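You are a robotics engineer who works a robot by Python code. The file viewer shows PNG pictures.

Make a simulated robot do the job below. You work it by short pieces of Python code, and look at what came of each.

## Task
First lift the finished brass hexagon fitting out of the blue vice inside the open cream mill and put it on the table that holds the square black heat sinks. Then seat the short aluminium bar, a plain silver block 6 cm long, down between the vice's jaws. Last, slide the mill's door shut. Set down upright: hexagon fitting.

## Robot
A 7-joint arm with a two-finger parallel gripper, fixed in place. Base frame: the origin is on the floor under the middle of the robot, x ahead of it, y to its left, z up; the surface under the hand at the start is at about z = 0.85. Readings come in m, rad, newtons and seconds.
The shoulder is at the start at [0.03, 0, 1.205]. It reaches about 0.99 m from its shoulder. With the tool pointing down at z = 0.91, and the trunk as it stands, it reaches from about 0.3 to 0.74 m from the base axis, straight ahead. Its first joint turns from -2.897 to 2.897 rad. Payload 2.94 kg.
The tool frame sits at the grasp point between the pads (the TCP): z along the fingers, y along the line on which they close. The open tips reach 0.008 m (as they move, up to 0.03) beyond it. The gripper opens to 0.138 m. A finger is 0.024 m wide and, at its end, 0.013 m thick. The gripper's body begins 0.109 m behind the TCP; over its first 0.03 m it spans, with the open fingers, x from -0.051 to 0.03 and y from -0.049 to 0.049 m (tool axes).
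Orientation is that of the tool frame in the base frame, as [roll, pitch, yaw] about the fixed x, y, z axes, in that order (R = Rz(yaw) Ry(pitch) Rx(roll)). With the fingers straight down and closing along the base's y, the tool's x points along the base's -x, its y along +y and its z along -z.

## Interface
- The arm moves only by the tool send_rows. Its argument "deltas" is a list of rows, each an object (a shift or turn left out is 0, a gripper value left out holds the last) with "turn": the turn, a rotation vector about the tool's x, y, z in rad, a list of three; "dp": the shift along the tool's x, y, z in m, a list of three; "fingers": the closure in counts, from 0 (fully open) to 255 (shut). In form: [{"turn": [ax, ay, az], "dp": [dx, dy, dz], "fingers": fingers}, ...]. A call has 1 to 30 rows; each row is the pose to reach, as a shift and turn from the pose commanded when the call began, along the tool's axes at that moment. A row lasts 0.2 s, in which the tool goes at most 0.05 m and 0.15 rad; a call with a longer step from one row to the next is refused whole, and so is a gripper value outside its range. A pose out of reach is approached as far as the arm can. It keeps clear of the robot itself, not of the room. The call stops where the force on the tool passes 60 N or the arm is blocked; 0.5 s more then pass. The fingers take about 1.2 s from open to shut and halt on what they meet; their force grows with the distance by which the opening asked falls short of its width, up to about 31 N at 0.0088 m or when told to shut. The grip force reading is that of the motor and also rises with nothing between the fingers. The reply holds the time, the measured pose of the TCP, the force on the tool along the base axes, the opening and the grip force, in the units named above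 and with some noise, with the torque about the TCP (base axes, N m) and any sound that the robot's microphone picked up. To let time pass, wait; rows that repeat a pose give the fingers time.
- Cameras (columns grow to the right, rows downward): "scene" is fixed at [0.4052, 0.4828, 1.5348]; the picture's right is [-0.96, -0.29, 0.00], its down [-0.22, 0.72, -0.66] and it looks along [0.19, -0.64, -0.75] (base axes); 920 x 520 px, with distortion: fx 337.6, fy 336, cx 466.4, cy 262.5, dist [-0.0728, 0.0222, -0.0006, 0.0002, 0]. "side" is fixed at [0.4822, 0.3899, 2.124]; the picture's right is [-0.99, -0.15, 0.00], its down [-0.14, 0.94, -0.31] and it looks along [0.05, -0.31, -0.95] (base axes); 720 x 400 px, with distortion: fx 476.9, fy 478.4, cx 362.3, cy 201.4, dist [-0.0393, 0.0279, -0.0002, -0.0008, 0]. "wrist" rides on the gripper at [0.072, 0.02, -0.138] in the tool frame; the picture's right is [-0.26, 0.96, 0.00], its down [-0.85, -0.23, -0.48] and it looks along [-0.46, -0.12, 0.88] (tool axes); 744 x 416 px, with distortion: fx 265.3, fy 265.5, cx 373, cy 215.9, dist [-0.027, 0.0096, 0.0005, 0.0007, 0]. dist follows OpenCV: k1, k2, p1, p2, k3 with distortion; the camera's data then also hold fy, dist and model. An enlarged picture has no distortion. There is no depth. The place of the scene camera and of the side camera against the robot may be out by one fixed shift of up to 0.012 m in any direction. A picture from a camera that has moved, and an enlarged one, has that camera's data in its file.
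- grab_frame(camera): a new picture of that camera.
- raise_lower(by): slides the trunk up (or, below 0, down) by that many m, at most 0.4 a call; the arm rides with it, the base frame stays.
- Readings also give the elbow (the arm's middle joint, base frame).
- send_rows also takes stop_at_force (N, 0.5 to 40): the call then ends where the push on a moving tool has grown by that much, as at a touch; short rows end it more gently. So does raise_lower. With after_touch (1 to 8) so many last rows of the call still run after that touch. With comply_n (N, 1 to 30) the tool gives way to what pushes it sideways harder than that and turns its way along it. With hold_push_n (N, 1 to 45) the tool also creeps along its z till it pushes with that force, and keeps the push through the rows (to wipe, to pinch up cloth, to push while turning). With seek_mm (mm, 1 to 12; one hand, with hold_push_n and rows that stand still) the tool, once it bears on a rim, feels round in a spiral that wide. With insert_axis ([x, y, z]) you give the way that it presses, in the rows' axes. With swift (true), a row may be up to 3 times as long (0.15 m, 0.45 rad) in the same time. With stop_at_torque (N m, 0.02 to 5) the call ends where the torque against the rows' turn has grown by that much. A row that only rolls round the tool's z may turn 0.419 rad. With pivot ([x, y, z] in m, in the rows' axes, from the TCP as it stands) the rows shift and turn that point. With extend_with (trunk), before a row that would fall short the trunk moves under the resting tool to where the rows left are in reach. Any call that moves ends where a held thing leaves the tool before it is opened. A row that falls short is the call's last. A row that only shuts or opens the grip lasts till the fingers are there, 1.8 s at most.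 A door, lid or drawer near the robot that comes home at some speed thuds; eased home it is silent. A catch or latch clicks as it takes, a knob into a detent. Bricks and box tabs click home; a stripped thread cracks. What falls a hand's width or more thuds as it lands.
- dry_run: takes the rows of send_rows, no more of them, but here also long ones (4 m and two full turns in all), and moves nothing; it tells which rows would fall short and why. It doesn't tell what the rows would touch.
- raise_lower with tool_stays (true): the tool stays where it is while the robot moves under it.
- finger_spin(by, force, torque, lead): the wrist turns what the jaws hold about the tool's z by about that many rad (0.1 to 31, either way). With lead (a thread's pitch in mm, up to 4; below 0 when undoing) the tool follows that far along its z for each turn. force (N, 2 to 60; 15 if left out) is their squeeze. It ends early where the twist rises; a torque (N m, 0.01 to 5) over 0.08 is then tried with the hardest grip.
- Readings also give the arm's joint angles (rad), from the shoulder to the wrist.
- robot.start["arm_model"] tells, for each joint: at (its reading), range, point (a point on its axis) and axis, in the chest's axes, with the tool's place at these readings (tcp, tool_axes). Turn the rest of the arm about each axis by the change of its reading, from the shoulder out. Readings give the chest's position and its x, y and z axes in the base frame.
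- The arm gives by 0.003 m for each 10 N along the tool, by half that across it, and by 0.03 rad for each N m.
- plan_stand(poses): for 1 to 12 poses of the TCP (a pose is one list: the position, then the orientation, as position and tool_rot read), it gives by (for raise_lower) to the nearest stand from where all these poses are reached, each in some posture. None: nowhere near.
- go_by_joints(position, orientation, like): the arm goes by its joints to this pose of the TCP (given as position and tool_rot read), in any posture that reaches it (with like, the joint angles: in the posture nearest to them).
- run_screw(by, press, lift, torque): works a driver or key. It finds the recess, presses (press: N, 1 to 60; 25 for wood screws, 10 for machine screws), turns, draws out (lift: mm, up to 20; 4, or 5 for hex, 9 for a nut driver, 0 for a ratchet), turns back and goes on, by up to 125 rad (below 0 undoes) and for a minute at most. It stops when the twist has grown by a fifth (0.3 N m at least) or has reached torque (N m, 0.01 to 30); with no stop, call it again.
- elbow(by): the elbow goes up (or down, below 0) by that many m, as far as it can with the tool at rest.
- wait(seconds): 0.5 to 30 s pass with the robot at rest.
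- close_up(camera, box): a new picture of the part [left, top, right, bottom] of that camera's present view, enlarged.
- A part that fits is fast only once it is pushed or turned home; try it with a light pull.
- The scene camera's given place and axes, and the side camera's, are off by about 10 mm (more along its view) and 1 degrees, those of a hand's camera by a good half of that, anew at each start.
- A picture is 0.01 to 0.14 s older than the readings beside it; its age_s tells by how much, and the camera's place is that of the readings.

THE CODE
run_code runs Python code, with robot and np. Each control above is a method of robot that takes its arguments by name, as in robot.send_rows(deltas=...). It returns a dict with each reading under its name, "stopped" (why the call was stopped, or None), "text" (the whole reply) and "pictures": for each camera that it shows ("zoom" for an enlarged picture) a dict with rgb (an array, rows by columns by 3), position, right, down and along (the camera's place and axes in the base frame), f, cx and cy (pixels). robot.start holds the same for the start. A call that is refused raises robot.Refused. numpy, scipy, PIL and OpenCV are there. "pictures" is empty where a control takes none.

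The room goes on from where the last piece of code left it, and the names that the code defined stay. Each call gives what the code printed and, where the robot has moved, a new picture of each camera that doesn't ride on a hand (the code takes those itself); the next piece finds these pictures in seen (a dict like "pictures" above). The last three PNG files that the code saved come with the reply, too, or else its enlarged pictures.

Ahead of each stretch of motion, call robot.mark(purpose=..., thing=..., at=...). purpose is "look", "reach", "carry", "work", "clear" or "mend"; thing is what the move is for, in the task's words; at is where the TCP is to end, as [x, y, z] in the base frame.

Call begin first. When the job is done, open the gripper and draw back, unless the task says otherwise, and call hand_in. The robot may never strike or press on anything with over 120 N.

Request:
begin()

```text
The code runs in /workdir/runs/start0.
t: 0.0
position: [0.3268, 0.1336, 1.3648]
tool_rot: [-3.141, 0.001, 3.141]
contact_force: [0.0, -0.3, 0.1]
wrist_torque: [-0.02, -0.02, -0.01]
grip_width: 0.138
gripper_force: 0.0
joint angles: [-0.642, -0.148, -0.187, 1.609, -0.028, 1.677, 0.456]
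elbow: [0.0154, -0.0174, 1.5662]
trunk travel left (down, up): [-0.425, 0.029]
chest position: [0.0011, -0.0003, 1.2049]
chest axes: [[1.0, 0.0, 0.0], [0.0, 1.0, 0.0], [0.0, 0.0, 1.0]]
at 0 s; pictures: scene, side
```

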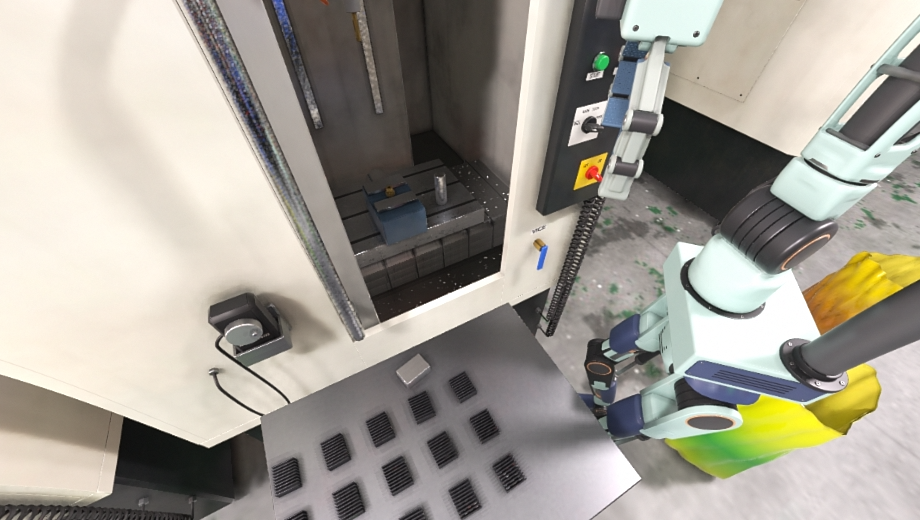

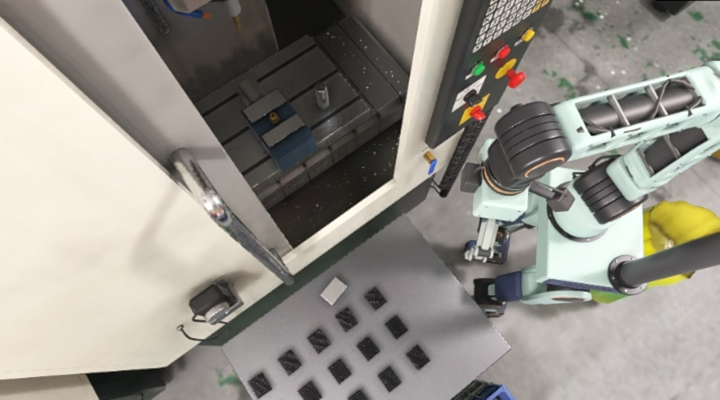

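```python
import numpy as np, json
from PIL import Image
print(robot.start.keys())
print(robot.start['arm_model'])
for k,v in robot.start['pictures'].items():
    print(k,{a:b for a,b in v.items() if a!='rgb'})
r=robot.close_up(camera='scene',box=[330,140,510,260]); Image.fromarray(r['pictures']['zoom']['rgb']).save('a.png'); print(r['text']); print({a:b for a,b in r['pictures']['zoom'].items() if a!='rgb'})
r=robot.close_up(camera='side',box=[220,70,370,180]); Image.fromarray(r['pictures']['zoom']['rgb']).save('b.png')
r=robot.grab_frame(camera='wrist'); Image.fromarray(r['pictures']['wrist']['rgb']).save('c.png');print({a:b for a,b in r['pictures']['wrist'].items() if a!='rgb'})
```

```text
dict_keys(['stopped', 'text', 't', 'position', 'tool_rot', 'contact_force', 'wrist_torque', 'grip_width', 'gripper_force', 'joint angles', 'elbow', 'trunk travel left (down, up)', 'chest position', 'chest axes', 'pictures', 'arm_model'])
{'at': [-0.64193, -0.14835, -0.18605, 1.61007, -0.02758, 1.67709, 0.45518], 'range': [[-2.86234, 2.86234], [-1.46608, 2.05949], [-2.56563, 2.56563], [0.03491, 2.56563], [-2.86234, 2.86234], [-2.00713, 2.00713], [-3.00197, 3.00197]], 'point': [[0.03, 0.0, -0.14], [0.03, 0.0, 0.0], [0.0172, -0.0096, 0.1068], [0.0178, -0.017, 0.361], [0.115, 0.0295, 0.4069], [0.3276, 0.1334, 0.4322], [0.3276, 0.1334, 0.3622]], 'axis': [[0.0, 0.0, -1.0], [-0.5987, 0.801, 0.0], [-0.1183, -0.0885, 0.989], [-0.4418, 0.8967, 0.0273], [0.8932, 0.4368, 0.1063], [-0.4393, 0.8983, 0.0], [0.0001, 0.0, -1.0]], 'slides': [False, False, False, False, False, False, False], 'tcp': [0.3276, 0.1335, 0.1602], 'tool_axes': [[-1.0, 0.0003, -0.0001], [0.0003, 1.0, 0.0], [0.0001, 0.0, -1.0]]}
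scene {'position': array([0.4052, 0.4828, 1.5348]), 'right': array([-0.9574, -0.2889,  0.    ]), 'down': array([-0.216 ,  0.7158, -0.6641]), 'along': array([ 0.1918, -0.6358, -0.7476]), 'f': 337.6, 'cx': 466.4, 'cy': 262.5, 'fy': 336.0, 'dist': array([-0.0728,  0.0222, -0.0006,  0.0002,  0.    ]), 'model': 'radial', 'age_s': 0.035}
wrist {'position': array([0.2557, 0.1529, 1.5041]), 'right': array([2.624e-01, 9.650e-01, 6.000e-04]), 'down': array([ 0.8483, -0.2309,  0.4764]), 'along': array([ 0.4599, -0.1245, -0.8792]), 'f': 265.3, 'cx': 373.0, 'cy': 215.9, 'fy': 265.5, 'dist': array([-0.027 ,  0.0096,  0.0005,  0.0007,  0.    ]), 'model': 'radial', 'age_s': 0.02}
side {'position': array([0.4822, 0.3899, 2.124 ]), 'right': array([-0.9893, -0.1456,  0.    ]), 'down': array([-0.1382,  0.9393, -0.3139]), 'along': array([ 0.0457, -0.3106, -0.9495]), 'f': 476.9, 'cx': 362.3, 'cy': 201.4, 'fy': 478.4, 'dist': array([-0.0393,  0.0279, -0.0002, -0.0008,  0.    ]), 'model': 'radial', 'age_s': 0.024}
4.21 times; it has an f, cx and cy of its own
{'position': array([0.4052, 0.4828, 1.5348]), 'right': array([-0.9574, -0.2889,  0.    ]), 'down': array([-0.216 ,  0.7158, -0.6641]), 'along': array([ 0.1918, -0.6358, -0.7476]), 'f': 1420.6, 'cx': 660.2, 'cy': 527.9, 'age_s': 0.035}
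{'position': array([0.2557, 0.1529, 1.5041]), 'right': array([2.624e-01, 9.650e-01, 6.000e-04]), 'down': array([ 0.8483, -0.2309,  0.4764]), 'along': array([ 0.4599, -0.1245, -0.8792]), 'f': 265.3, 'cx': 373.0, 'cy': 215.9, 'fy': 265.5, 'dist': array([-0.027 ,  0.0096,  0.0005,  0.0007,  0.    ]), 'model': 'radial', 'age_s': 0.02}
at 0 s; pictures: a.png, b.png, c.png
```

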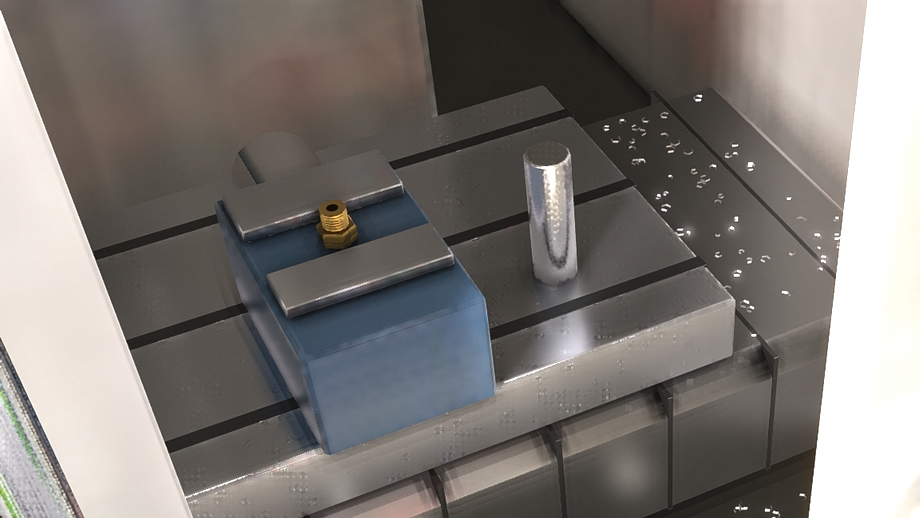

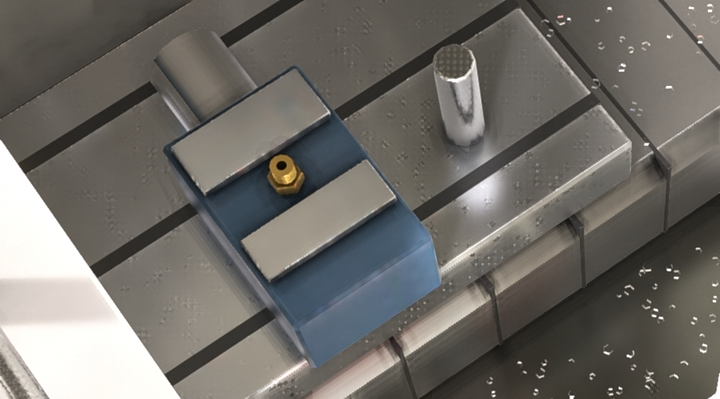

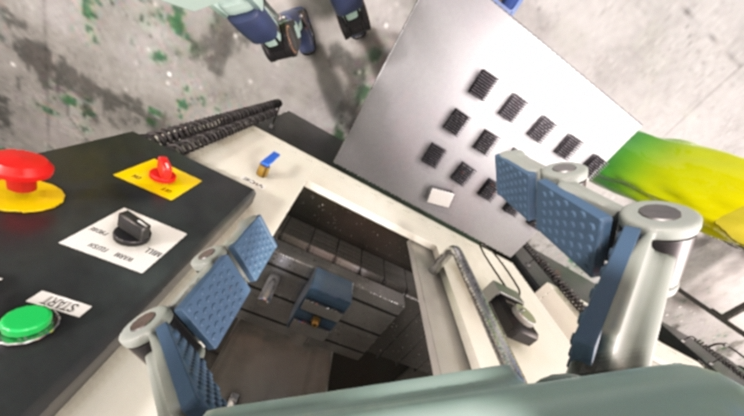

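```python
import cv2
from scipy.spatial.transform import Rotation as Rot
P={}
def keep(name,p,save=True):
    P[name]=p
    if save: Image.fromarray(p['rgb']).save(name+'.png')
    return p
def zoom(name,cam,box):
    r=robot.close_up(camera=cam,box=box); return keep(name,r['pictures']['zoom'])
def grab(name,cam):
    r=robot.grab_frame(camera=cam); return keep(name,r['pictures'][cam])
def KD(p):
    K=np.array([[p['f'],0,p['cx']],[0,p.get('fy',p['f']),p['cy']],[0,0,1.]])
    D=np.array(p.get('dist',np.zeros(5)),float)
    return K,D
def RM(p): return np.array([p['right'],p['down'],p['along']],float)
def ray(p,u,v):
    if isinstance(p,str): p=P[p]
    K,D=KD(p)
    x=cv2.undistortPointsIter(np.array([[[u,v]]],float),K,D,None,None,(3,50,1e-9))[0,0]
    d=RM(p).T@np.array([x[0],x[1],1.]); return np.array(p['position'],float),d/np.linalg.norm(d)
def onz(p,u,v,z):
    o,d=ray(p,u,v); return o+d*(z-o[2])/d[2]
def proj(p,X):
    if isinstance(p,str): p=P[p]
    K,D=KD(p); X=np.atleast_2d(np.array(X,float))
    c=(X-p['position'])@RM(p).T
    return cv2.projectPoints(c,np.zeros(3),np.zeros(3),K,D)[0][:,0]
def tri(*obs):
    A=np.zeros((3,3));b=np.zeros(3);rs=[]
    for p,u,v in obs:
        o,d=ray(p,u,v);M=np.eye(3)-np.outer(d,d);A+=M;b+=M@o;rs.append((o,M))
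    X=np.linalg.solve(A,b)
    return X.round(4),[round(float(np.linalg.norm(M@(X-o))),4) for o,M in rs]
np.set_printoptions(precision=4,suppress=True)
keep('s0',robot.start['pictures']['scene'],False);keep('d0',robot.start['pictures']['side'],False)
grab('w0','wrist')
zoom('sv','scene',[330,140,510,260]);zoom('dv','side',[220,70,370,180])
zoom('sb','scene',[350,320,510,410]);zoom('db','side',[270,245,400,335]);zoom('wv','wrist',[240,240,380,350])
```

```text
at 0 s; pictures: sb.png, db.png, wv.png
```

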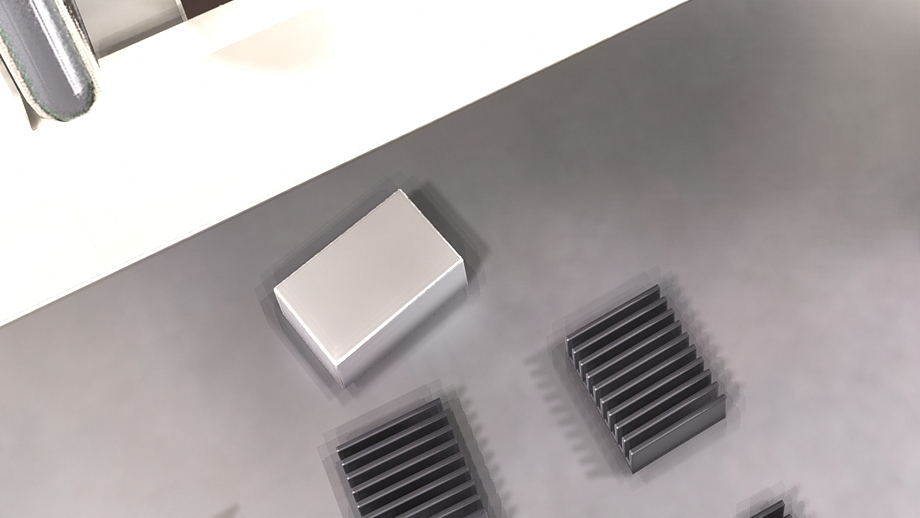

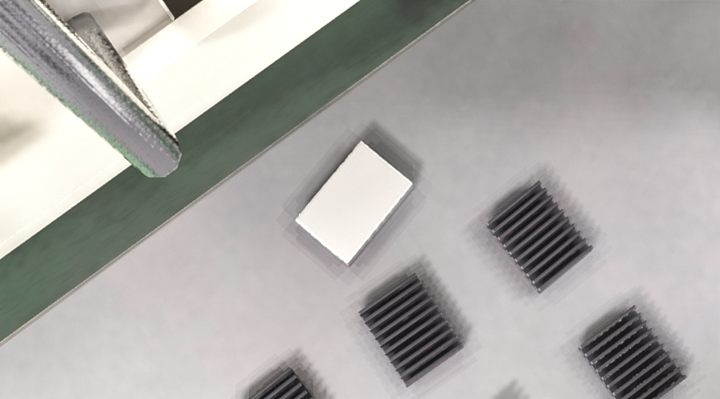

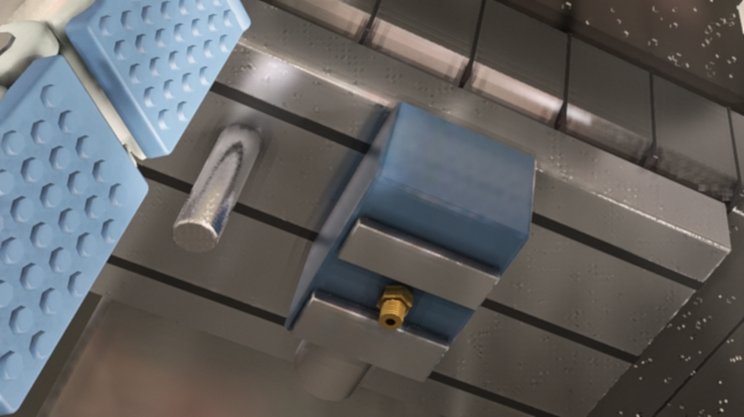

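```python
zoom('wb','wrist',[380,110,520,230])
print('fit top',tri(('sv',332,207),('dv',282,164),('wv',391,323)))
print('fit top sd',tri(('sv',332,207),('dv',282,164)), tri(('sv',332,207),('wv',391,323)),tri(('dv',282,164),('wv',391,323)))
print('cyl top',tri(('sv',547,154),('dv',454,61),('wv',195,236)))
# near jaw top corners
for n,o in dict(nj_nearL=[('sv',287,309),('dv',268,281),('wv',497,277)],nj_nearR=[('sv',453,254),('dv',397,197),('wv',358,222)],nj_farL=[('sv',267,274),('dv',242,243),('wv',477,309)],nj_farR=[('sv',428,224),('dv',366,160),('wv',338,257)],
  fj_nearL=[('sv',243,235),('dv',204,192),('wv',447,348)],fj_nearR=[('sv',402,184),('dv',330,112),('wv',313,295)],fj_farL=[('sv',223,197),('dv',172,148),('wv',425,381)],fj_farR=[('sv',380,150),('dv',295,69),('wv',294,331)]).items():
    print(n,tri(*o),tri(*o[:2]))
for n,o in dict(a=[('sb',401,189),('db',362,141)],b=[('sb',463,260),('db',412,184)],c=[('sb',336,364),('db',348,264)],d=[('sb',275,290),('db',296,220)]).items():
    print(n,tri(*o))
zoom('sh','scene',[150,0,420,360]);zoom('dh','side',[130,110,330,310])
```

```text
fit top (array([ 0.8086, -0.1691,  1.0058]), [0.0073, 0.0103, 0.0038])
fit top sd (array([ 0.8109, -0.1753,  1.001 ]), [0.0086, 0.0086]) (array([ 0.8174, -0.1703,  0.9992]), [0.0015, 0.0015]) (array([ 0.8002, -0.1665,  1.0146]), [0.0062, 0.0062])
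cyl top (array([ 0.7053, -0.2824,  0.9897]), [0.0095, 0.0112, 0.004])
nj_nearL (array([ 0.8021, -0.0854,  0.9899]), [0.0059, 0.0076, 0.0035]) (array([ 0.8033, -0.0883,  0.9889]), [0.0065, 0.0065])
nj_nearR (array([ 0.7257, -0.1652,  0.988 ]), [0.0089, 0.01, 0.0042]) (array([ 0.7264, -0.1673,  0.9888]), [0.0092, 0.0092])
nj_farL (array([ 0.8265, -0.1095,  0.9932]), [0.0063, 0.0088, 0.0038]) (array([ 0.8285, -0.114 ,  0.9903]), [0.0074, 0.0074])
nj_farR (array([ 0.7545, -0.1925,  0.9866]), [0.0087, 0.0102, 0.0032]) (array([ 0.7554, -0.1954,  0.9856]), [0.0093, 0.0093])
fj_nearL (array([ 0.8643, -0.1473,  0.989 ]), [0.0064, 0.0093, 0.0032]) (array([ 0.8674, -0.1538,  0.9826]), [0.0076, 0.0076])
fj_nearR (array([ 0.7886, -0.2281,  0.9857]), [0.0083, 0.0103, 0.0041]) (array([ 0.7895, -0.2314,  0.9851]), [0.0091, 0.0091])
fj_farL (array([ 0.8946, -0.1774,  0.9909]), [0.0059, 0.0099, 0.0042]) (array([ 0.8985, -0.1855,  0.9836]), [0.0075, 0.0075])
fj_farR (array([ 0.8204, -0.259 ,  0.9864]), [0.0063, 0.0101, 0.0052]) (array([ 0.8224, -0.2656,  0.9828]), [0.0078, 0.0078])
a (array([0.585 , 0.205 , 0.8973]), [0.0063, 0.0063])
b (array([0.5522, 0.2257, 0.9013]), [0.0063, 0.0063])
c (array([0.5792, 0.2765, 0.9104]), [0.0052, 0.0052])
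d (array([0.6134, 0.2554, 0.9007]), [0.0049, 0.0049])
at 0 s; pictures: wb.png, sh.png, dh.png
```

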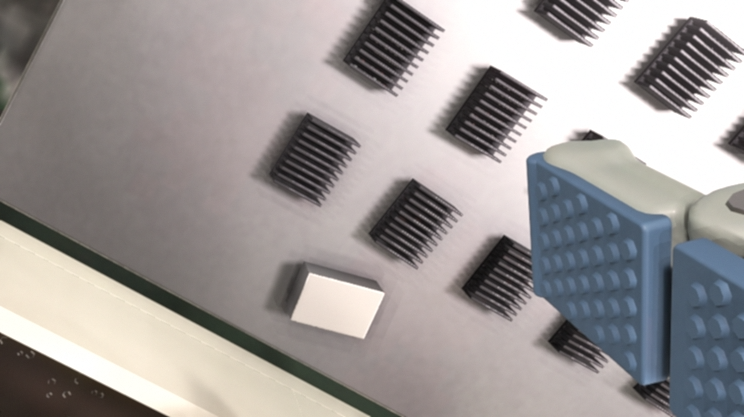

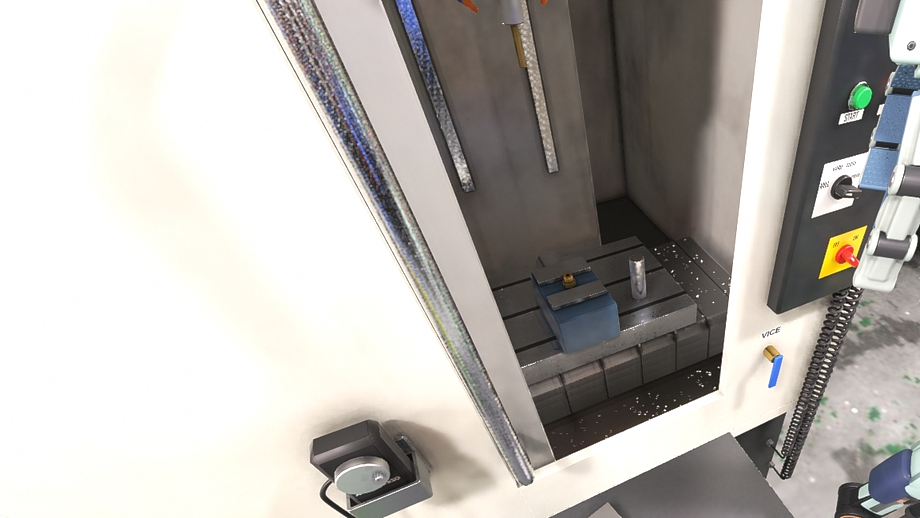

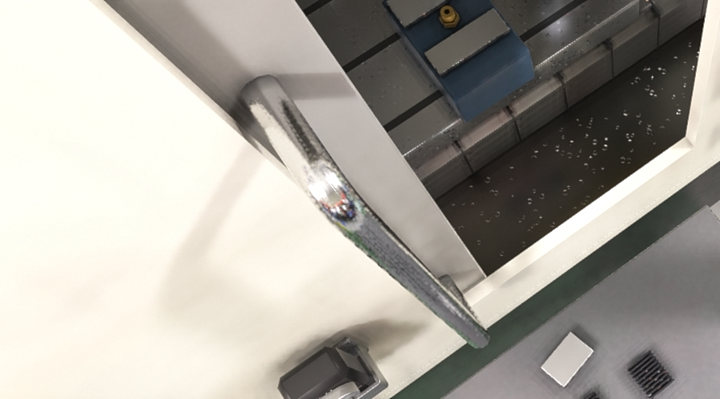

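```python
zoom('so','scene',[330,200,600,360]);zoom('do','side',[260,120,470,290]);zoom('wo','wrist',[220,130,520,330])
```

```text
at 0 s; pictures: so.png, do.png, wo.png
```

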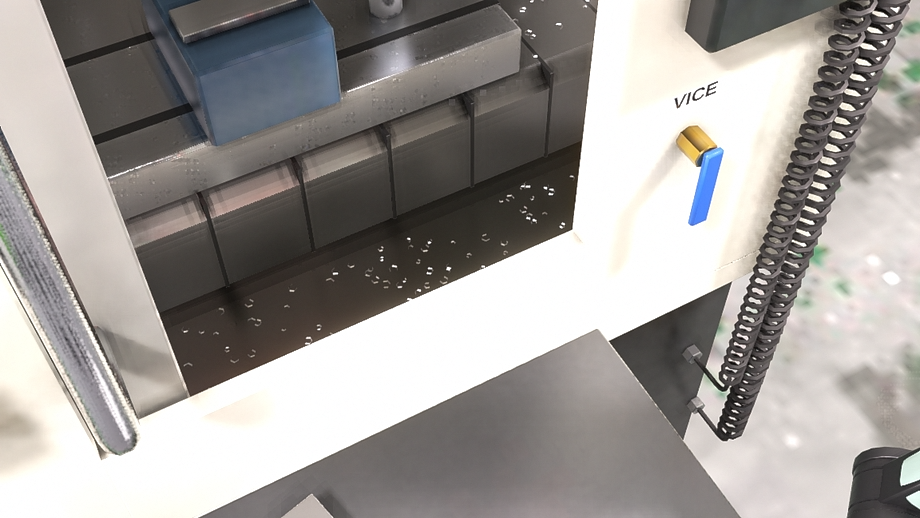

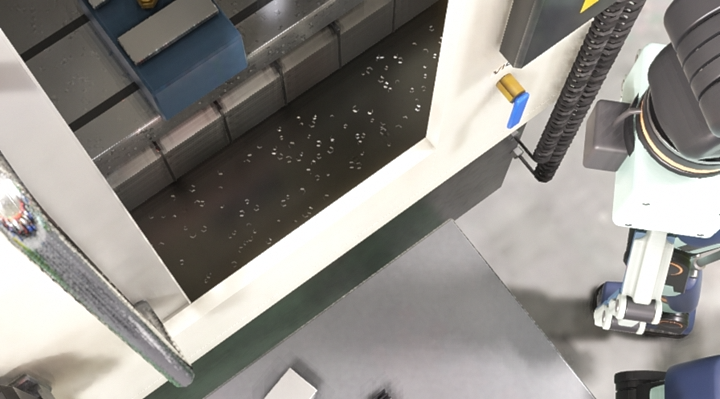

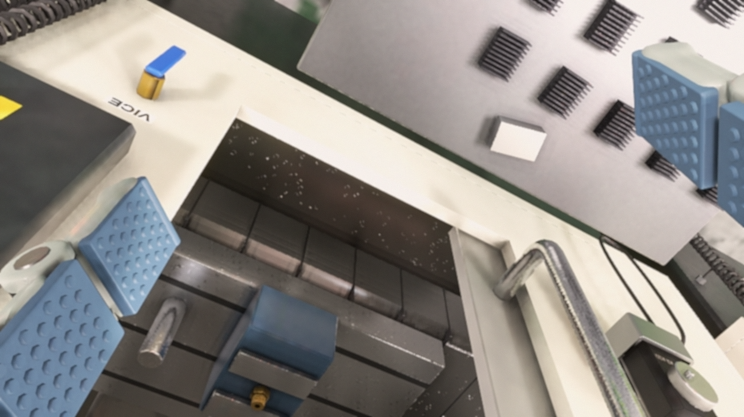

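```python
from scipy.optimize import least_squares
camof={}
for k in P: camof[k]={'s':'scene','d':'side','w':'wrist'}[k[0]]
R0=Rot.from_euler('xyz',robot.start['tool_rot']).as_matrix()
TOOL={k:(np.array(robot.start['position']),R0) for k in P if k[0]=='w'}
OBS=dict(fit=[('sv',332,207),('dv',282,164),('wv',391,323)],cyl=[('sv',547,154),('dv',454,61),('wv',195,236)],
 nj_nearL=[('sv',287,309),('dv',268,281),('wv',497,277)],nj_nearR=[('sv',453,254),('dv',397,197),('wv',358,222)],nj_farL=[('sv',267,274),('dv',242,243),('wv',477,309)],nj_farR=[('sv',428,224),('dv',366,160),('wv',338,257)],
 fj_nearL=[('sv',243,235),('dv',204,192),('wv',447,348)],fj_nearR=[('sv',402,184),('dv',330,112),('wv',313,295)],fj_farL=[('sv',223,197),('dv',172,148),('wv',425,381)],fj_farR=[('sv',380,150),('dv',295,69),('wv',294,331)],
 ba=[('sb',401,189),('db',362,141),('wb',291,320)],bb=[('sb',463,260),('db',412,184),('wb',308,272)],bc=[('sb',336,364),('db',348,264),('wb',384,292)],bd=[('sb',275,290),('db',296,220),('wb',365,338)],
 tabc=[('so',598,329),('do',452,219),('wo',297,68)],openc=[('so',573,230),('do',426,138),('wo',237,118)],valve=[('so',697,224),('do',512,127),('wo',180,49)],
 mtab=[('sv',735,300),('dv',632,143)],tabc2=[('s0',641,480),('d0',510,347)],vbl=[('sv',327,453),('dv',313,367),('wv',535,157)],vbr=[('sv',495,395),('dv',440,283),('wv',399,101)],
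 panel=[('so',709,51),('do',519,66),('wo',133,125)],tabc3=[('s0',260,417),('d0',222,347),('wo',664,265)])
CAL={'scene':np.zeros(6),'side':np.zeros(6),'wrist':np.zeros(6)}
def corr(name,cal=None):
    cal=cal or CAL
    p=dict(P[name]); c=cal[{'s':'scene','d':'side','w':'wrist'}[name[0]]]
    M=RM(p) # rows are cam axes
    U,_,Vt=np.linalg.svd(M);M=U@Vt
    p['position']=np.array(p['position'])+M.T@c[:3]
    M=Rot.from_rotvec(c[3:]).as_matrix().T@M
    p['right'],p['down'],p['along']=M
    return p
def bundle(extra=None,verbose=True):
    global CAL,X
    names=list(OBS)
    x0=np.concatenate([CAL['scene'],CAL['side'],CAL['wrist']]+[tri(*[(corr(p),u,v) for p,u,v in OBS[n]])[0] for n in names])
    def unpack(x): return {'scene':x[:6],'side':x[6:12],'wrist':x[12:18]},{n:x[18+3*i:21+3*i] for i,n in enumerate(names)}
    def f(x):
        cal,Xs=unpack(x);cs={};r=[]
        for n in names:
            for p,u,v in OBS[n]:
                if p not in cs: cs[p]=corr(p,cal)
                r+=list((proj(cs[p],Xs[n])[0]-[u,v])/1.5)
        r+=list(x[0:3]/0.009)+list(x[3:6]/0.012)+list(x[6:9]/0.009)+list(x[9:12]/0.012)+list(x[12:15]/0.004)+list(x[15:18]/0.007)
        if extra: r+=list(extra(Xs))
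        return np.array(r)
    s=least_squares(f,x0,loss='soft_l1',x_scale=0.01)
    CAL,X=unpack(s.x)
    if verbose:
        print(CAL, s.cost)
        for n in names: print(n,X[n],[np.round(proj(corr(p),X[n])[0]-[u,v],1).tolist() for p,u,v in OBS[n]])
def ex(X):
    r=[]
    js=[X[k][2] for k in X if k[1:3]=='j_']; r+=list((np.array(js)-np.mean(js))/0.001)
    js=[X[k][2] for k in ['ba','bb','bc','bd']]; r+=list((np.array(js)-np.mean(js))/0.001)
    js=[X[k][2] for k in ['tabc','tabc2','tabc3']]; r+=list((np.array(js)-np.mean(js))/0.002)
    return r
bundle(ex)
```

```text
{'scene': array([ 0.0172,  0.0032, -0.0269, -0.0005,  0.0026,  0.0057]), 'side': array([-0.0003, -0.0017,  0.0014, -0.0075,  0.0015, -0.0002]), 'wrist': array([-0.0002,  0.0015,  0.0017,  0.0023, -0.008 , -0.0029])} 20.396156526460437
fit [ 0.7965 -0.1641  1.0142] [[-0.1, -0.9], [-0.5, 0.8], [-0.4, -0.8]]
cyl [ 0.6905 -0.2714  1.0038] [[-0.1, 0.0], [-0.2, 0.7], [-0.7, 0.1]]
nj_nearL [ 0.7911 -0.082   0.9968] [[-0.3, 0.1], [1.9, -1.5], [1.7, 0.6]]
nj_nearR [ 0.7136 -0.1596  0.9972] [[0.8, 0.7], [-0.4, -0.5], [0.3, 0.4]]
nj_farL [ 0.817  -0.1075  0.9977] [[0.0, 1.1], [-0.4, -0.9], [-0.0, -0.5]]
nj_farR [ 0.7415 -0.1857  0.997 ] [[0.7, -0.7], [-0.5, -0.4], [1.2, -0.4]]
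fj_nearL [ 0.8524 -0.143   0.9969] [[-0.2, -2.2], [0.2, -0.1], [0.9, -1.1]]
fj_nearR [ 0.7747 -0.2204  0.997 ] [[0.6, 0.6], [0.0, 0.1], [-0.0, 1.4]]
fj_farL [ 0.8832 -0.1738  0.9974] [[-0.7, -0.2], [-0.2, 0.4], [-1.1, -1.1]]
fj_farR [ 0.8063 -0.2516  0.9972] [[-1.9, 1.1], [1.4, 0.6], [-2.6, 1.1]]
ba [0.5789 0.2054 0.8748] [[-0.5, -0.2], [-0.0, 0.5], [-0.9, -1.0]]
bb [0.5453 0.2255 0.8743] [[-0.0, -0.3], [0.7, -0.2], [1.2, 0.6]]
bc [0.5756 0.2767 0.8748] [[0.4, 0.5], [-0.3, -0.4], [-0.0, 0.6]]
bd [0.6092 0.2569 0.8747] [[-0.6, -0.3], [0.5, 1.1], [-1.5, -0.2]]
tabc [ 0.4205 -0.0005  0.8504] [[0.3, -0.3], [-0.7, -0.2], [0.5, -0.5]]
openc [ 0.4631 -0.0989  0.8462] [[-0.4, -0.4], [-0.1, 0.3], [-0.2, -0.9]]
valve [ 0.3613 -0.1265  0.8561] [[0.0, 0.1], [0.4, -1.1], [0.9, 0.0]]
mtab [ 0.5572 -0.2788  0.9031] [[0.6, -0.0], [-0.6, 0.1]]
tabc2 [0.1068 0.318  0.8504] [[-0.1, -0.8], [0.3, 1.5]]
vbl [ 0.7693 -0.0549  0.9041] [[0.4, 1.3], [0.3, -0.5], [0.1, 2.1]]
vbr [ 0.6864 -0.1376  0.9038] [[-0.0, -0.4], [-0.1, -0.6], [0.8, -0.7]]
panel [ 0.3817 -0.1125  1.0545] [[1.3, 0.5], [-1.4, 0.7], [-0.7, 1.2]]
tabc3 [0.8426 0.4224 0.8509] [[0.4, -0.1], [-1.2, 0.2], [-0.1, -0.4]]
at 0 s; pictures: none, as the robot has not moved
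```

```python
U=np.array([1,1,0])/2**.5;N=np.array([1,-1,0])/2**.5;Z=np.array([0,0,1.])
def m(X): X=np.array(X); return np.array([X@U,X@N,X[...,2]]).T
def b(u,n,z): return u*U+n*N+z*Z
def T(*obs):
    X,e=tri(*[(corr(p),u,v) for p,u,v in obs]); return m(X),e
def onn(p,uu,vv,n):
    o,d=ray(corr(p),uu,vv); return m(o+d*(n-o@N)/(d@N))
def onu(p,uu,vv,u):
    o,d=ray(corr(p),uu,vv); return m(o+d*(u-o@U)/(d@U))
def ozz(p,uu,vv,z): return m(onz(corr(p),uu,vv,z))
for k in X: print(k,m(X[k]))
zoom('sf','scene',[365,172,425,212]);zoom('df','side',[250,98,300,138]);zoom('wf','wrist',[290,300,345,340])
```

```text
fit [0.4471 0.6792 1.0142]
cyl [0.2964 0.6802 1.0038]
nj_nearL [0.5014 0.6174 0.9968]
nj_nearR [0.3918 0.6174 0.9972]
nj_farL [0.5017 0.6537 0.9977]
nj_farR [0.393  0.6557 0.997 ]
fj_nearL [0.5016 0.7038 0.9969]
fj_nearR [0.392  0.7036 0.997 ]
fj_farL [0.5016 0.7474 0.9974]
fj_farR [0.3922 0.7481 0.9972]
ba [0.5546 0.2641 0.8748]
bb [0.5451 0.2261 0.8743]
bc [0.6026 0.2114 0.8748]
bd [0.6125 0.2491 0.8747]
tabc [0.297  0.2977 0.8504]
openc [0.2575 0.3974 0.8462]
valve [0.1661 0.3449 0.8561]
mtab [0.1969 0.5911 0.9031]
tabc2 [ 0.3004 -0.1494  0.8504]
vbl [0.5051 0.5827 0.9041]
vbr [0.388  0.5827 0.9038]
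panel [0.1904 0.3495 1.0545]
tabc3 [0.8945 0.2971 0.8509]
at 0 s; pictures: sf.png, df.png, wf.png
```

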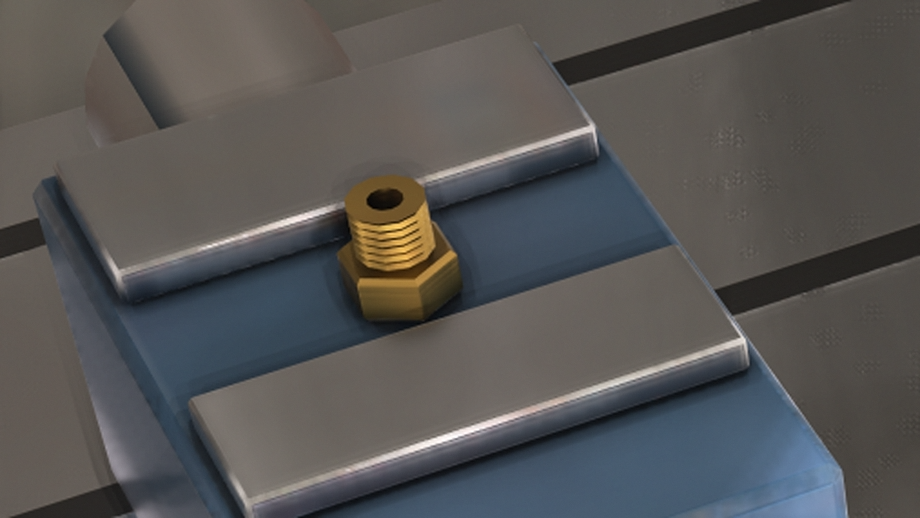

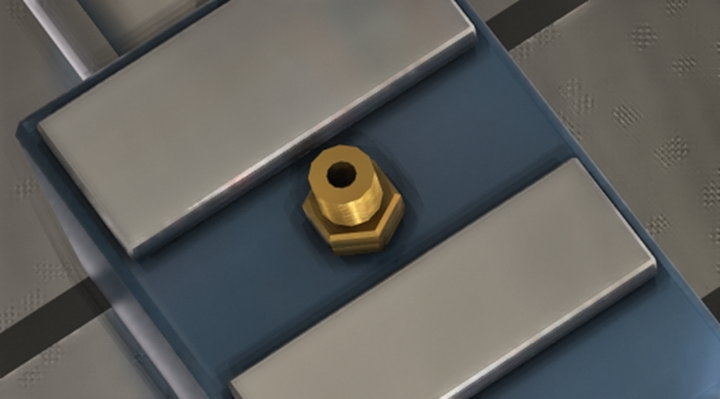

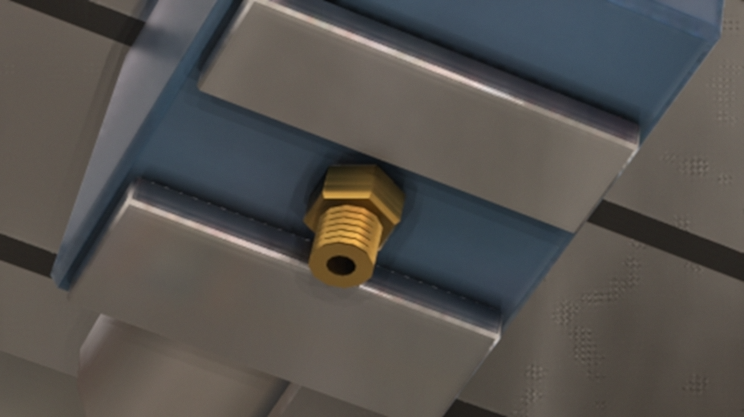

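```python
zoom('ss','scene',[250,0,450,140]);zoom('ds','side',[130,0,330,120]);zoom('dp','side',[390,0,600,200])
```

```text
at 0 s; pictures: ss.png, ds.png, dp.png
```

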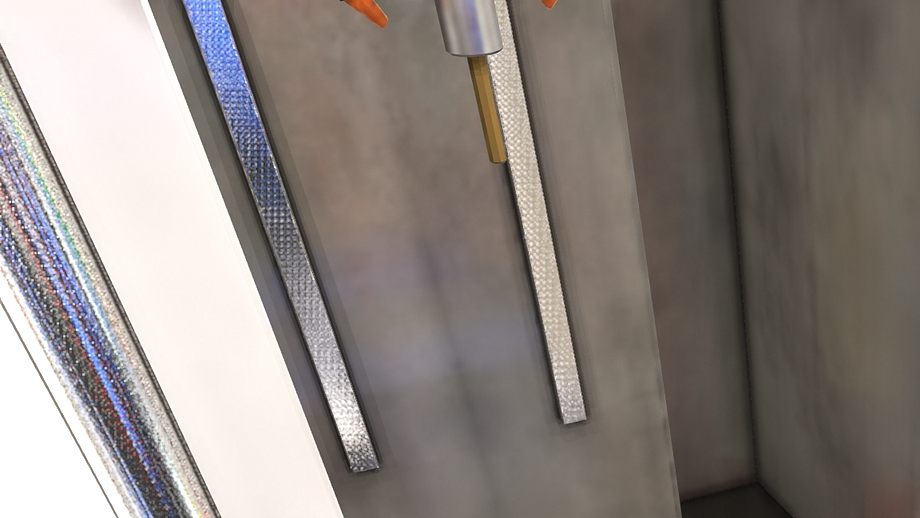

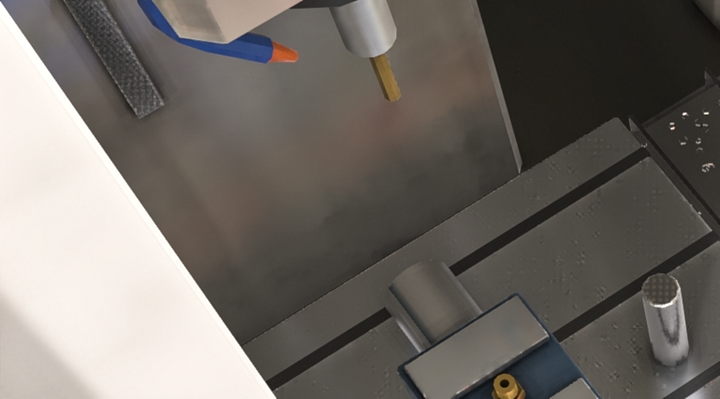

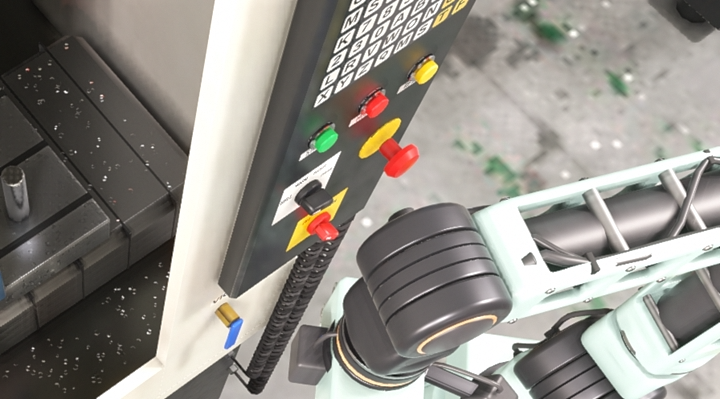

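```python
print('fit top',T(('sf',385,199),('df',341,174),('wf',341,265)))
print('jaw corner bottom far jaw L',T(('sf',128,301),('wf',503,322)), 'top',T(('sf',122,272),('df',131,251),('wf',499,338)))
print('far jaw R bottom',T(('sf',598,155),('wf',139,176)),'top',T(('sf',593,126),('df',474,29),('wf',133,191)))
print('hex bottom corners',T(('sf',363,319),('df',335,254),('wf',373,164)),T(('sf',425,320),('df',380,250),('wf',330,166)))
print('hex top corners',T(('sf',359,283),('df',330,239),('wf',374,197)),T(('sf',421,284),('df',378,235),('wf',324,196)))
print('thread edges',ozz('sf',346,202,1.014),ozz('sf',425,197,1.014),ozz('df',309,176,1.014),ozz('df',374,172,1.014))
print('cutter',T(('ss',497,160),('ds',393,98)),'nozzle',T(('ss',385,22),('ds',297,57)))
print('green',T(('s0',601,62),('dp',327,138),('w0',27,321)))
print('estop',T(('dp',402,161),('w0',22,163)))
print('red knob',T(('s0',597,176),('dp',327,230),('w0',163,165)))
print('black knob',T(('s0',594,125),('dp',316,197),('w0',131,222)))
print('door corner',T(('so',190,396),('do',190,301),('wo',453,226)))
print('handle bottom',T(('so',120,440),('do',181,373),('wo',543,250)))
print('handle foot', T(('do',146,311),('wo',505,291)))
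print('sill outer',T(('so',580,245),('do',433,147),('wo',241,107)))
print('heat sink', ozz('sb',632,472,0.85),ozz('sb',725,416,0.85))
zoom('sh2','scene',[300,250,400,360]);zoom('wh','wrist',[390,210,560,400]);zoom('dh2','side',[155,135,245,235])
```

```text
fit top (array([0.4471, 0.6797, 1.013 ]), [0.0002, 0.0002, 0.0003])
jaw corner bottom far jaw L (array([0.5016, 0.7018, 0.9928]), [0.0013, 0.0013]) top (array([0.5013, 0.7014, 0.9993]), [0.0005, 0.0007, 0.0006])
far jaw R bottom (array([0.3927, 0.7025, 0.9913]), [0.0002, 0.0002]) top (array([0.3924, 0.7031, 0.9973]), [0.0012, 0.0002, 0.0013])
hex bottom corners (array([0.454 , 0.6836, 0.9774]), [0.0042, 0.0037, 0.0041]) (array([0.4428, 0.6768, 0.982 ]), [0.0017, 0.0058, 0.0068])
hex top corners (array([0.4547, 0.6805, 0.99  ]), [0.0032, 0.003, 0.0032]) (array([0.4426, 0.6747, 0.9932]), [0.0017, 0.0057, 0.0069])
thread edges [0.4551 0.681  1.014 ] [0.4397 0.6746 1.014 ] [0.4545 0.6836 1.014 ] [0.4402 0.6744 1.014 ]
cutter (array([0.4506, 0.6765, 1.3657]), [0.0007, 0.0007]) nozzle (array([0.4919, 0.6771, 1.4302]), [0.0006, 0.0006])
green (array([0.1476, 0.337 , 1.3738]), [0.0004, 0.0001, 0.0004])
estop (array([0.0296, 0.3098, 1.2587]), [0.001, 0.001])
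red knob (array([0.081 , 0.3268, 1.1388]), [0.0008, 0.0016, 0.0012])
black knob (array([0.1312, 0.3292, 1.2623]), [0.0028, 0.0024, 0.0036])
door corner (array([0.6008, 0.4077, 0.8272]), [0.0017, 0.0013, 0.0013])
handle bottom (array([0.6536, 0.3157, 0.9557]), [0.0019, 0.0008, 0.0025])
handle foot (array([0.6462, 0.3887, 0.9649]), [0.0005, 0.0005])
sill outer (array([0.256 , 0.3857, 0.8374]), [0.0007, 0.001, 0.0004])
heat sink [0.5217 0.1332 0.85  ] [0.4818 0.1345 0.85  ]
at 0 s; pictures: sh2.png, wh.png, dh2.png
```

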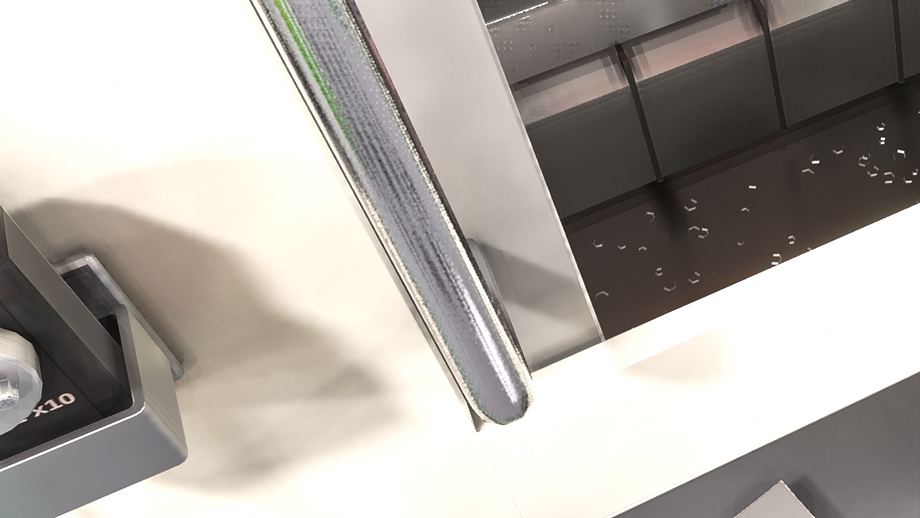

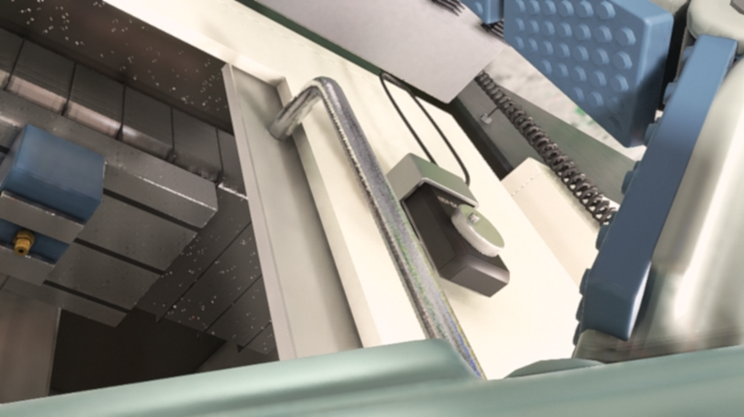

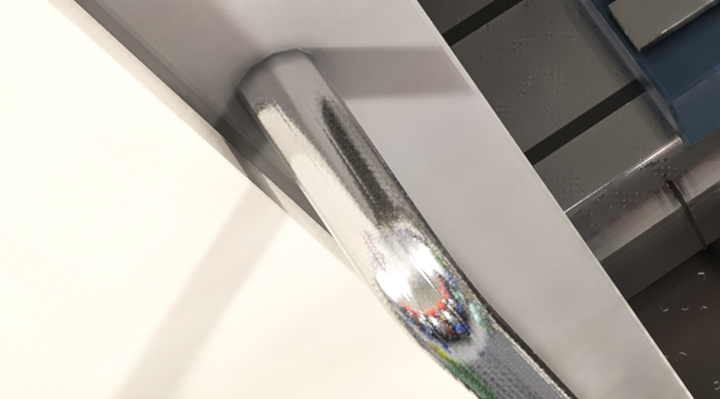

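```python
# handle axis: vertical line; use bearing of centre line from each camera
def bearing(p,uu,vv):
    o,d=ray(corr(p),uu,vv); o=m(o);d=m(d); return o[:2],d[:2]/np.linalg.norm(d[:2])
L=[bearing('sh2',(262+357)/2,20),bearing('sh2',(452+520)/2,350),bearing('sh',(272+322)/2,20),bearing('wh',(410+441)/2,290),bearing('wh',(342+364)/2,140),bearing('dh2',(470+565)/2,390),bearing('dh',(430+452)/2,300)]
A=np.zeros((2,2));bb=np.zeros(2)
for o,d in L: M=np.eye(2)-np.outer(d,d);A+=M;bb+=M@o
H=np.linalg.solve(A,bb);print(H,[round(float(np.cross(d,H-o)),4) for o,d in L])
print('edges',onn('sh2',262,20,H[1]),onn('sh2',357,20,H[1]),'top',onn('dh2',420,295,H[1]), 'top foot',onu('dh2',275,75,H[0]))
print('door edge',onn('dh2',420,0,0.40),onn('dh2',690,390,0.40),onn('sh2',478,5,0.40),onn('sh2',600,335,0.40), 'wall edge',onn('dh',30,20,0.385),onn('wh',285,85,0.385))
print('right edge of opening',onn('sh',765,0,0.397),onn('sh',720,385,0.397),onn('dp',214,0,0.397),onn('dp',160,357,0.397))
print('panel edge',onn('dp',310,0,0.3495),onn('dp',238,295,0.3495))
AM=robot.start['arm_model'];Q0=np.array(AM['at']);AX=np.array(AM['axis']);AX/=np.linalg.norm(AX,axis=1)[:,None];PT=np.array(AM['point']);RNG=np.array(AM['range'])
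def fk(q,cz=1.2049,full=False):
    R=np.eye(3);t=np.zeros(3);pts=[];axs=[]
    for i in range(7):
        pts.append(R@PT[i]+t);axs.append(R@AX[i])
        Ri=Rot.from_rotvec(AX[i]*(q[i]-Q0[i])).as_matrix()
        t=R@(PT[i]-Ri@PT[i])+t;R=R@Ri
    c=np.array([0.0,0.0,cz])
    p=R@np.array(AM['tcp'])+t+c;Rt=R@np.array(AM['tool_axes']).T
    if full: return p,Rt,np.array(pts)+c,np.array(axs)
    return p,Rt
print(fk(robot.start['joint angles'],full=True))
print(m(robot.start['position']),m(robot.start['elbow']))
```

```text
[0.6543 0.3064] [0.0007, -0.0038, 0.001, 0.0011, -0.0015, 0.0031, -0.0008]
edges [0.6671 0.3064 1.2114] [0.6426 0.3064 1.1988] top [0.6579 0.3064 1.5752] top foot [0.6543 0.3751 1.6091]
door edge [0.6066 0.4    1.5593] [0.602  0.4    1.0246] [0.6033 0.4    1.0994] [0.6034 0.4    0.8474] wall edge [0.7099 0.385  1.742 ] [0.6775 0.385  0.854 ]
right edge of opening [0.2555 0.397  1.4609] [0.2558 0.397  0.8595] [0.2642 0.397  1.5763] [0.2492 0.397  0.8338]
panel edge [0.2194 0.3495 1.5896] [0.1812 0.3495 1.0473]
(array([0.328 , 0.1333, 1.3653]), array([[-1.    ,  0.0021,  0.001 ],
       [ 0.0021,  1.    ,  0.    ],
       [-0.001 ,  0.    , -1.    ]]), array([[ 0.03  ,  0.    ,  1.0649],
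       [ 0.03  ,  0.    ,  1.2049],
       [ 0.0172, -0.0096,  1.3117],
       [ 0.0179, -0.017 ,  1.5659],
       [ 0.1151,  0.0294,  1.6119],
       [ 0.3278,  0.1331,  1.6373],
       [ 0.3279,  0.1331,  1.5673]]), array([[ 0.    ,  0.    , -1.    ],
       [-0.5987,  0.8009,  0.    ],
       [-0.118 , -0.0883,  0.9891],
       [-0.441 ,  0.8971,  0.0274],
       [ 0.8936,  0.436 ,  0.107 ],
       [-0.4385,  0.8987, -0.0003],
       [ 0.001 ,  0.    , -1.    ]]))
[0.3256 0.1366 1.3648] [-0.0014  0.0232  1.5662]
at 0 s; pictures: none, as the robot has not moved
```

```python
def Rtool(tilt,yaw=0.):
    t=np.radians(tilt);Rz=Rot.from_rotvec(Z*np.radians(yaw)).as_matrix()
    z=np.sin(t)*N-np.cos(t)*Z;y=U;x=np.cross(y,z)
    return Rz@np.array([x,y,z]).T
def jac(q,cz):
    p,R,pts,axs=fk(q,cz,True)
    return p,R,np.vstack([np.cross(axs,p-pts).T,axs.T]),pts
def ik(p,R,q,cz=1.2049,it=60):
    q=np.array(q,float)
    for _ in range(it):
        p0,R0_,J,_=jac(q,cz)
        e=np.r_[p-p0,Rot.from_matrix(R@R0_.T).as_rotvec()]
        if np.linalg.norm(e)<1e-5: break
        dq=J.T@np.linalg.solve(J@J.T+1e-4*np.eye(6),e)
        q+=dq*min(1,0.2/np.abs(dq).max())
    return q,np.linalg.norm(e)
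def swivel(q,cz=1.2049):
    p,R,pts,_=fk(q,cz,True);S,E,W=pts[1],pts[3],pts[5]
    a=(W-S)/np.linalg.norm(W-S);up=Z-a*(a@Z);up/=np.linalg.norm(up);lf=np.cross(up,a)
    return np.degrees(np.arctan2((E-S)@lf,(E-S)@up))
def iks(p,R,q,sw,cz=1.2049):
    def f(q):
        p0,R0_=fk(q,cz);return np.r_[p-p0,Rot.from_matrix(R@R0_.T).as_rotvec()*.3,np.radians(swivel(q,cz)-sw)*.1]
    s=least_squares(f,ik(p,R,q,cz)[0]);return s.x,np.linalg.norm(s.fun)
def dbox(X,lo,hi): return np.linalg.norm(np.maximum(0,np.maximum(np.array(lo)-X,X-np.array(hi))),axis=-1)
BOX=dict(wallR=([-0.3,0.38,0.5],[0.257,0.40,2]),panel=([-0.1,0.345,1.04],[0.205,0.39,1.8]),buttons=([0,0.305,1.1],[0.165,0.35,1.45]),door=([0.60,0.38,0.5],[1.2,0.42,2]),handle=([0.638,0.297,0.94],[0.667,0.39,1.63]))
def clear(q,cz=1.2049):
    p,R,pts,_=fk(q,cz,True);S,E,W=pts[1],pts[3],pts[5];s=np.linspace(0,1,20)[:,None]
    segs=dict(up=S+(E-S)*s,fore=E+(W-E)*s,hand=W+(p-W)*s)
    return {k:min((round(float(dbox(m(v),*B).min()),3),n) for n,B in BOX.items()) for k,v in segs.items()}
qs=np.array(robot.start['joint angles']);print('swivel now',swivel(qs))
for tilt in (30,35,40,45):
    R=Rtool(tilt);p=b(0.447,0.685,1.0)-0.028*R[:,2]
    for sw in (0,20,40,60):
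        q,e=iks(p,R,qs,sw);print(tilt,sw,q.round(2),round(e,4),clear(q),m(fk(q,full=True)[2][3]).round(3))
def rows_for(poses,p0,R0,fingers=None):
    out=[]
    for i,(p,R) in enumerate(poses):
        d={'dp':(R0.T@(p-p0)).tolist(),'turn':Rot.from_matrix(R0.T@R).as_rotvec().tolist()}
        if fingers is not None and fingers[i] is not None: d['fingers']=int(round(fingers[i]))
        out.append(d)
    return out
p0=np.array(robot.start['position'])
r=robot.dry_run(deltas=rows_for([(b(0.447,0.40,1.12),Rtool(40)),(b(0.447,0.66,1.07),Rtool(40)),(b(0.447,0.667,1.02),Rtool(40))],p0,R0));print(r)
```

```text
swivel now -2.605758425112449
30 0 [ 0.09  1.05  0.    0.9  -0.45  0.83  0.93] 0.0 {'up': (0.07, 'buttons'), 'fore': (0.048, 'wallR'), 'hand': (0.191, 'door')} [0.231 0.274 1.355]
30 20 [-0.07  1.08 -0.4   0.9   0.01  0.8   0.73] 0.0 {'up': (0.109, 'buttons'), 'fore': (0.077, 'wallR'), 'hand': (0.191, 'door')} [0.264 0.248 1.348]
30 40 [-0.21  1.16 -0.77  0.9   0.46  0.83  0.53] 0.0 {'up': (0.14, 'buttons'), 'fore': (0.101, 'wallR'), 'hand': (0.191, 'door')} [0.293 0.226 1.327]
30 60 [-0.3   1.28 -1.12  0.9   0.88  0.93  0.37] 0.0 {'up': (0.161, 'buttons'), 'fore': (0.118, 'wallR'), 'hand': (0.191, 'door')} [0.316 0.21  1.294]
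35 0 [ 0.07  1.    0.    1.03 -0.61  0.72  1.1 ] 0.0 {'up': (0.077, 'buttons'), 'fore': (0.057, 'wallR'), 'hand': (0.179, 'door')} [0.232 0.264 1.37 ]
35 20 [-0.12  1.04 -0.41  1.03 -0.1   0.66  0.84] 0.0 {'up': (0.123, 'buttons'), 'fore': (0.09, 'wallR'), 'hand': (0.179, 'door')} [0.27  0.232 1.362]
35 40 [-0.28  1.13 -0.79  1.03  0.41  0.69  0.57] 0.0 {'up': (0.16, 'buttons'), 'fore': (0.116, 'wallR'), 'hand': (0.179, 'door')} [0.304 0.205 1.336]
35 60 [-0.38  1.27 -1.13  1.03  0.87  0.79  0.36] 0.0 {'up': (0.183, 'buttons'), 'fore': (0.134, 'wallR'), 'hand': (0.179, 'door')} [0.33  0.186 1.298]
40 0 [ 0.05  0.97  0.    1.14 -0.81  0.64  1.3 ] 0.0 {'up': (0.084, 'buttons'), 'fore': (0.066, 'wallR'), 'hand': (0.169, 'door')} [0.234 0.256 1.38 ]
40 20 [-0.17  1.01 -0.42  1.14 -0.27  0.54  1.01] 0.0 {'up': (0.135, 'buttons'), 'fore': (0.101, 'wallR'), 'hand': (0.169, 'door')} [0.275 0.219 1.37 ]
40 40 [-0.34  1.12 -0.8   1.14  0.34  0.55  0.64] 0.0 {'up': (0.175, 'buttons'), 'fore': (0.128, 'wallR'), 'hand': (0.169, 'door')} [0.312 0.187 1.342]
40 60 [-0.45  1.27 -1.14  1.14  0.86  0.66  0.37] 0.0 {'up': (0.2, 'buttons'), 'fore': (0.146, 'wallR'), 'hand': (0.169, 'door')} [0.34  0.164 1.299]
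45 0 [ 0.03  0.96  0.    1.22 -1.04  0.6   1.54] 0.0 {'up': (0.09, 'buttons'), 'fore': (0.075, 'wallR'), 'hand': (0.162, 'door')} [0.237 0.25  1.384]
45 20 [-0.2   1.   -0.42  1.22 -0.5   0.46  1.25] 0.0 {'up': (0.146, 'buttons'), 'fore': (0.111, 'wallR'), 'hand': (0.162, 'door')} [0.28  0.209 1.374]
45 40 [-0.39  1.11 -0.8   1.22  0.21  0.43  0.78] 0.0 {'up': (0.188, 'buttons'), 'fore': (0.138, 'wallR'), 'hand': (0.162, 'door')} [0.319 0.173 1.343]
45 60 [-0.51  1.27 -1.13  1.22  0.84  0.53  0.39] 0.0 {'up': (0.214, 'buttons'), 'fore': (0.155, 'wallR'), 'hand': (0.162, 'door')} [0.348 0.146 1.296]
{'stopped': None, 'text': 'every row is in reach', 'every row is in reach': '', 'pictures': {}}
at 0 s; pictures: scene, side
```

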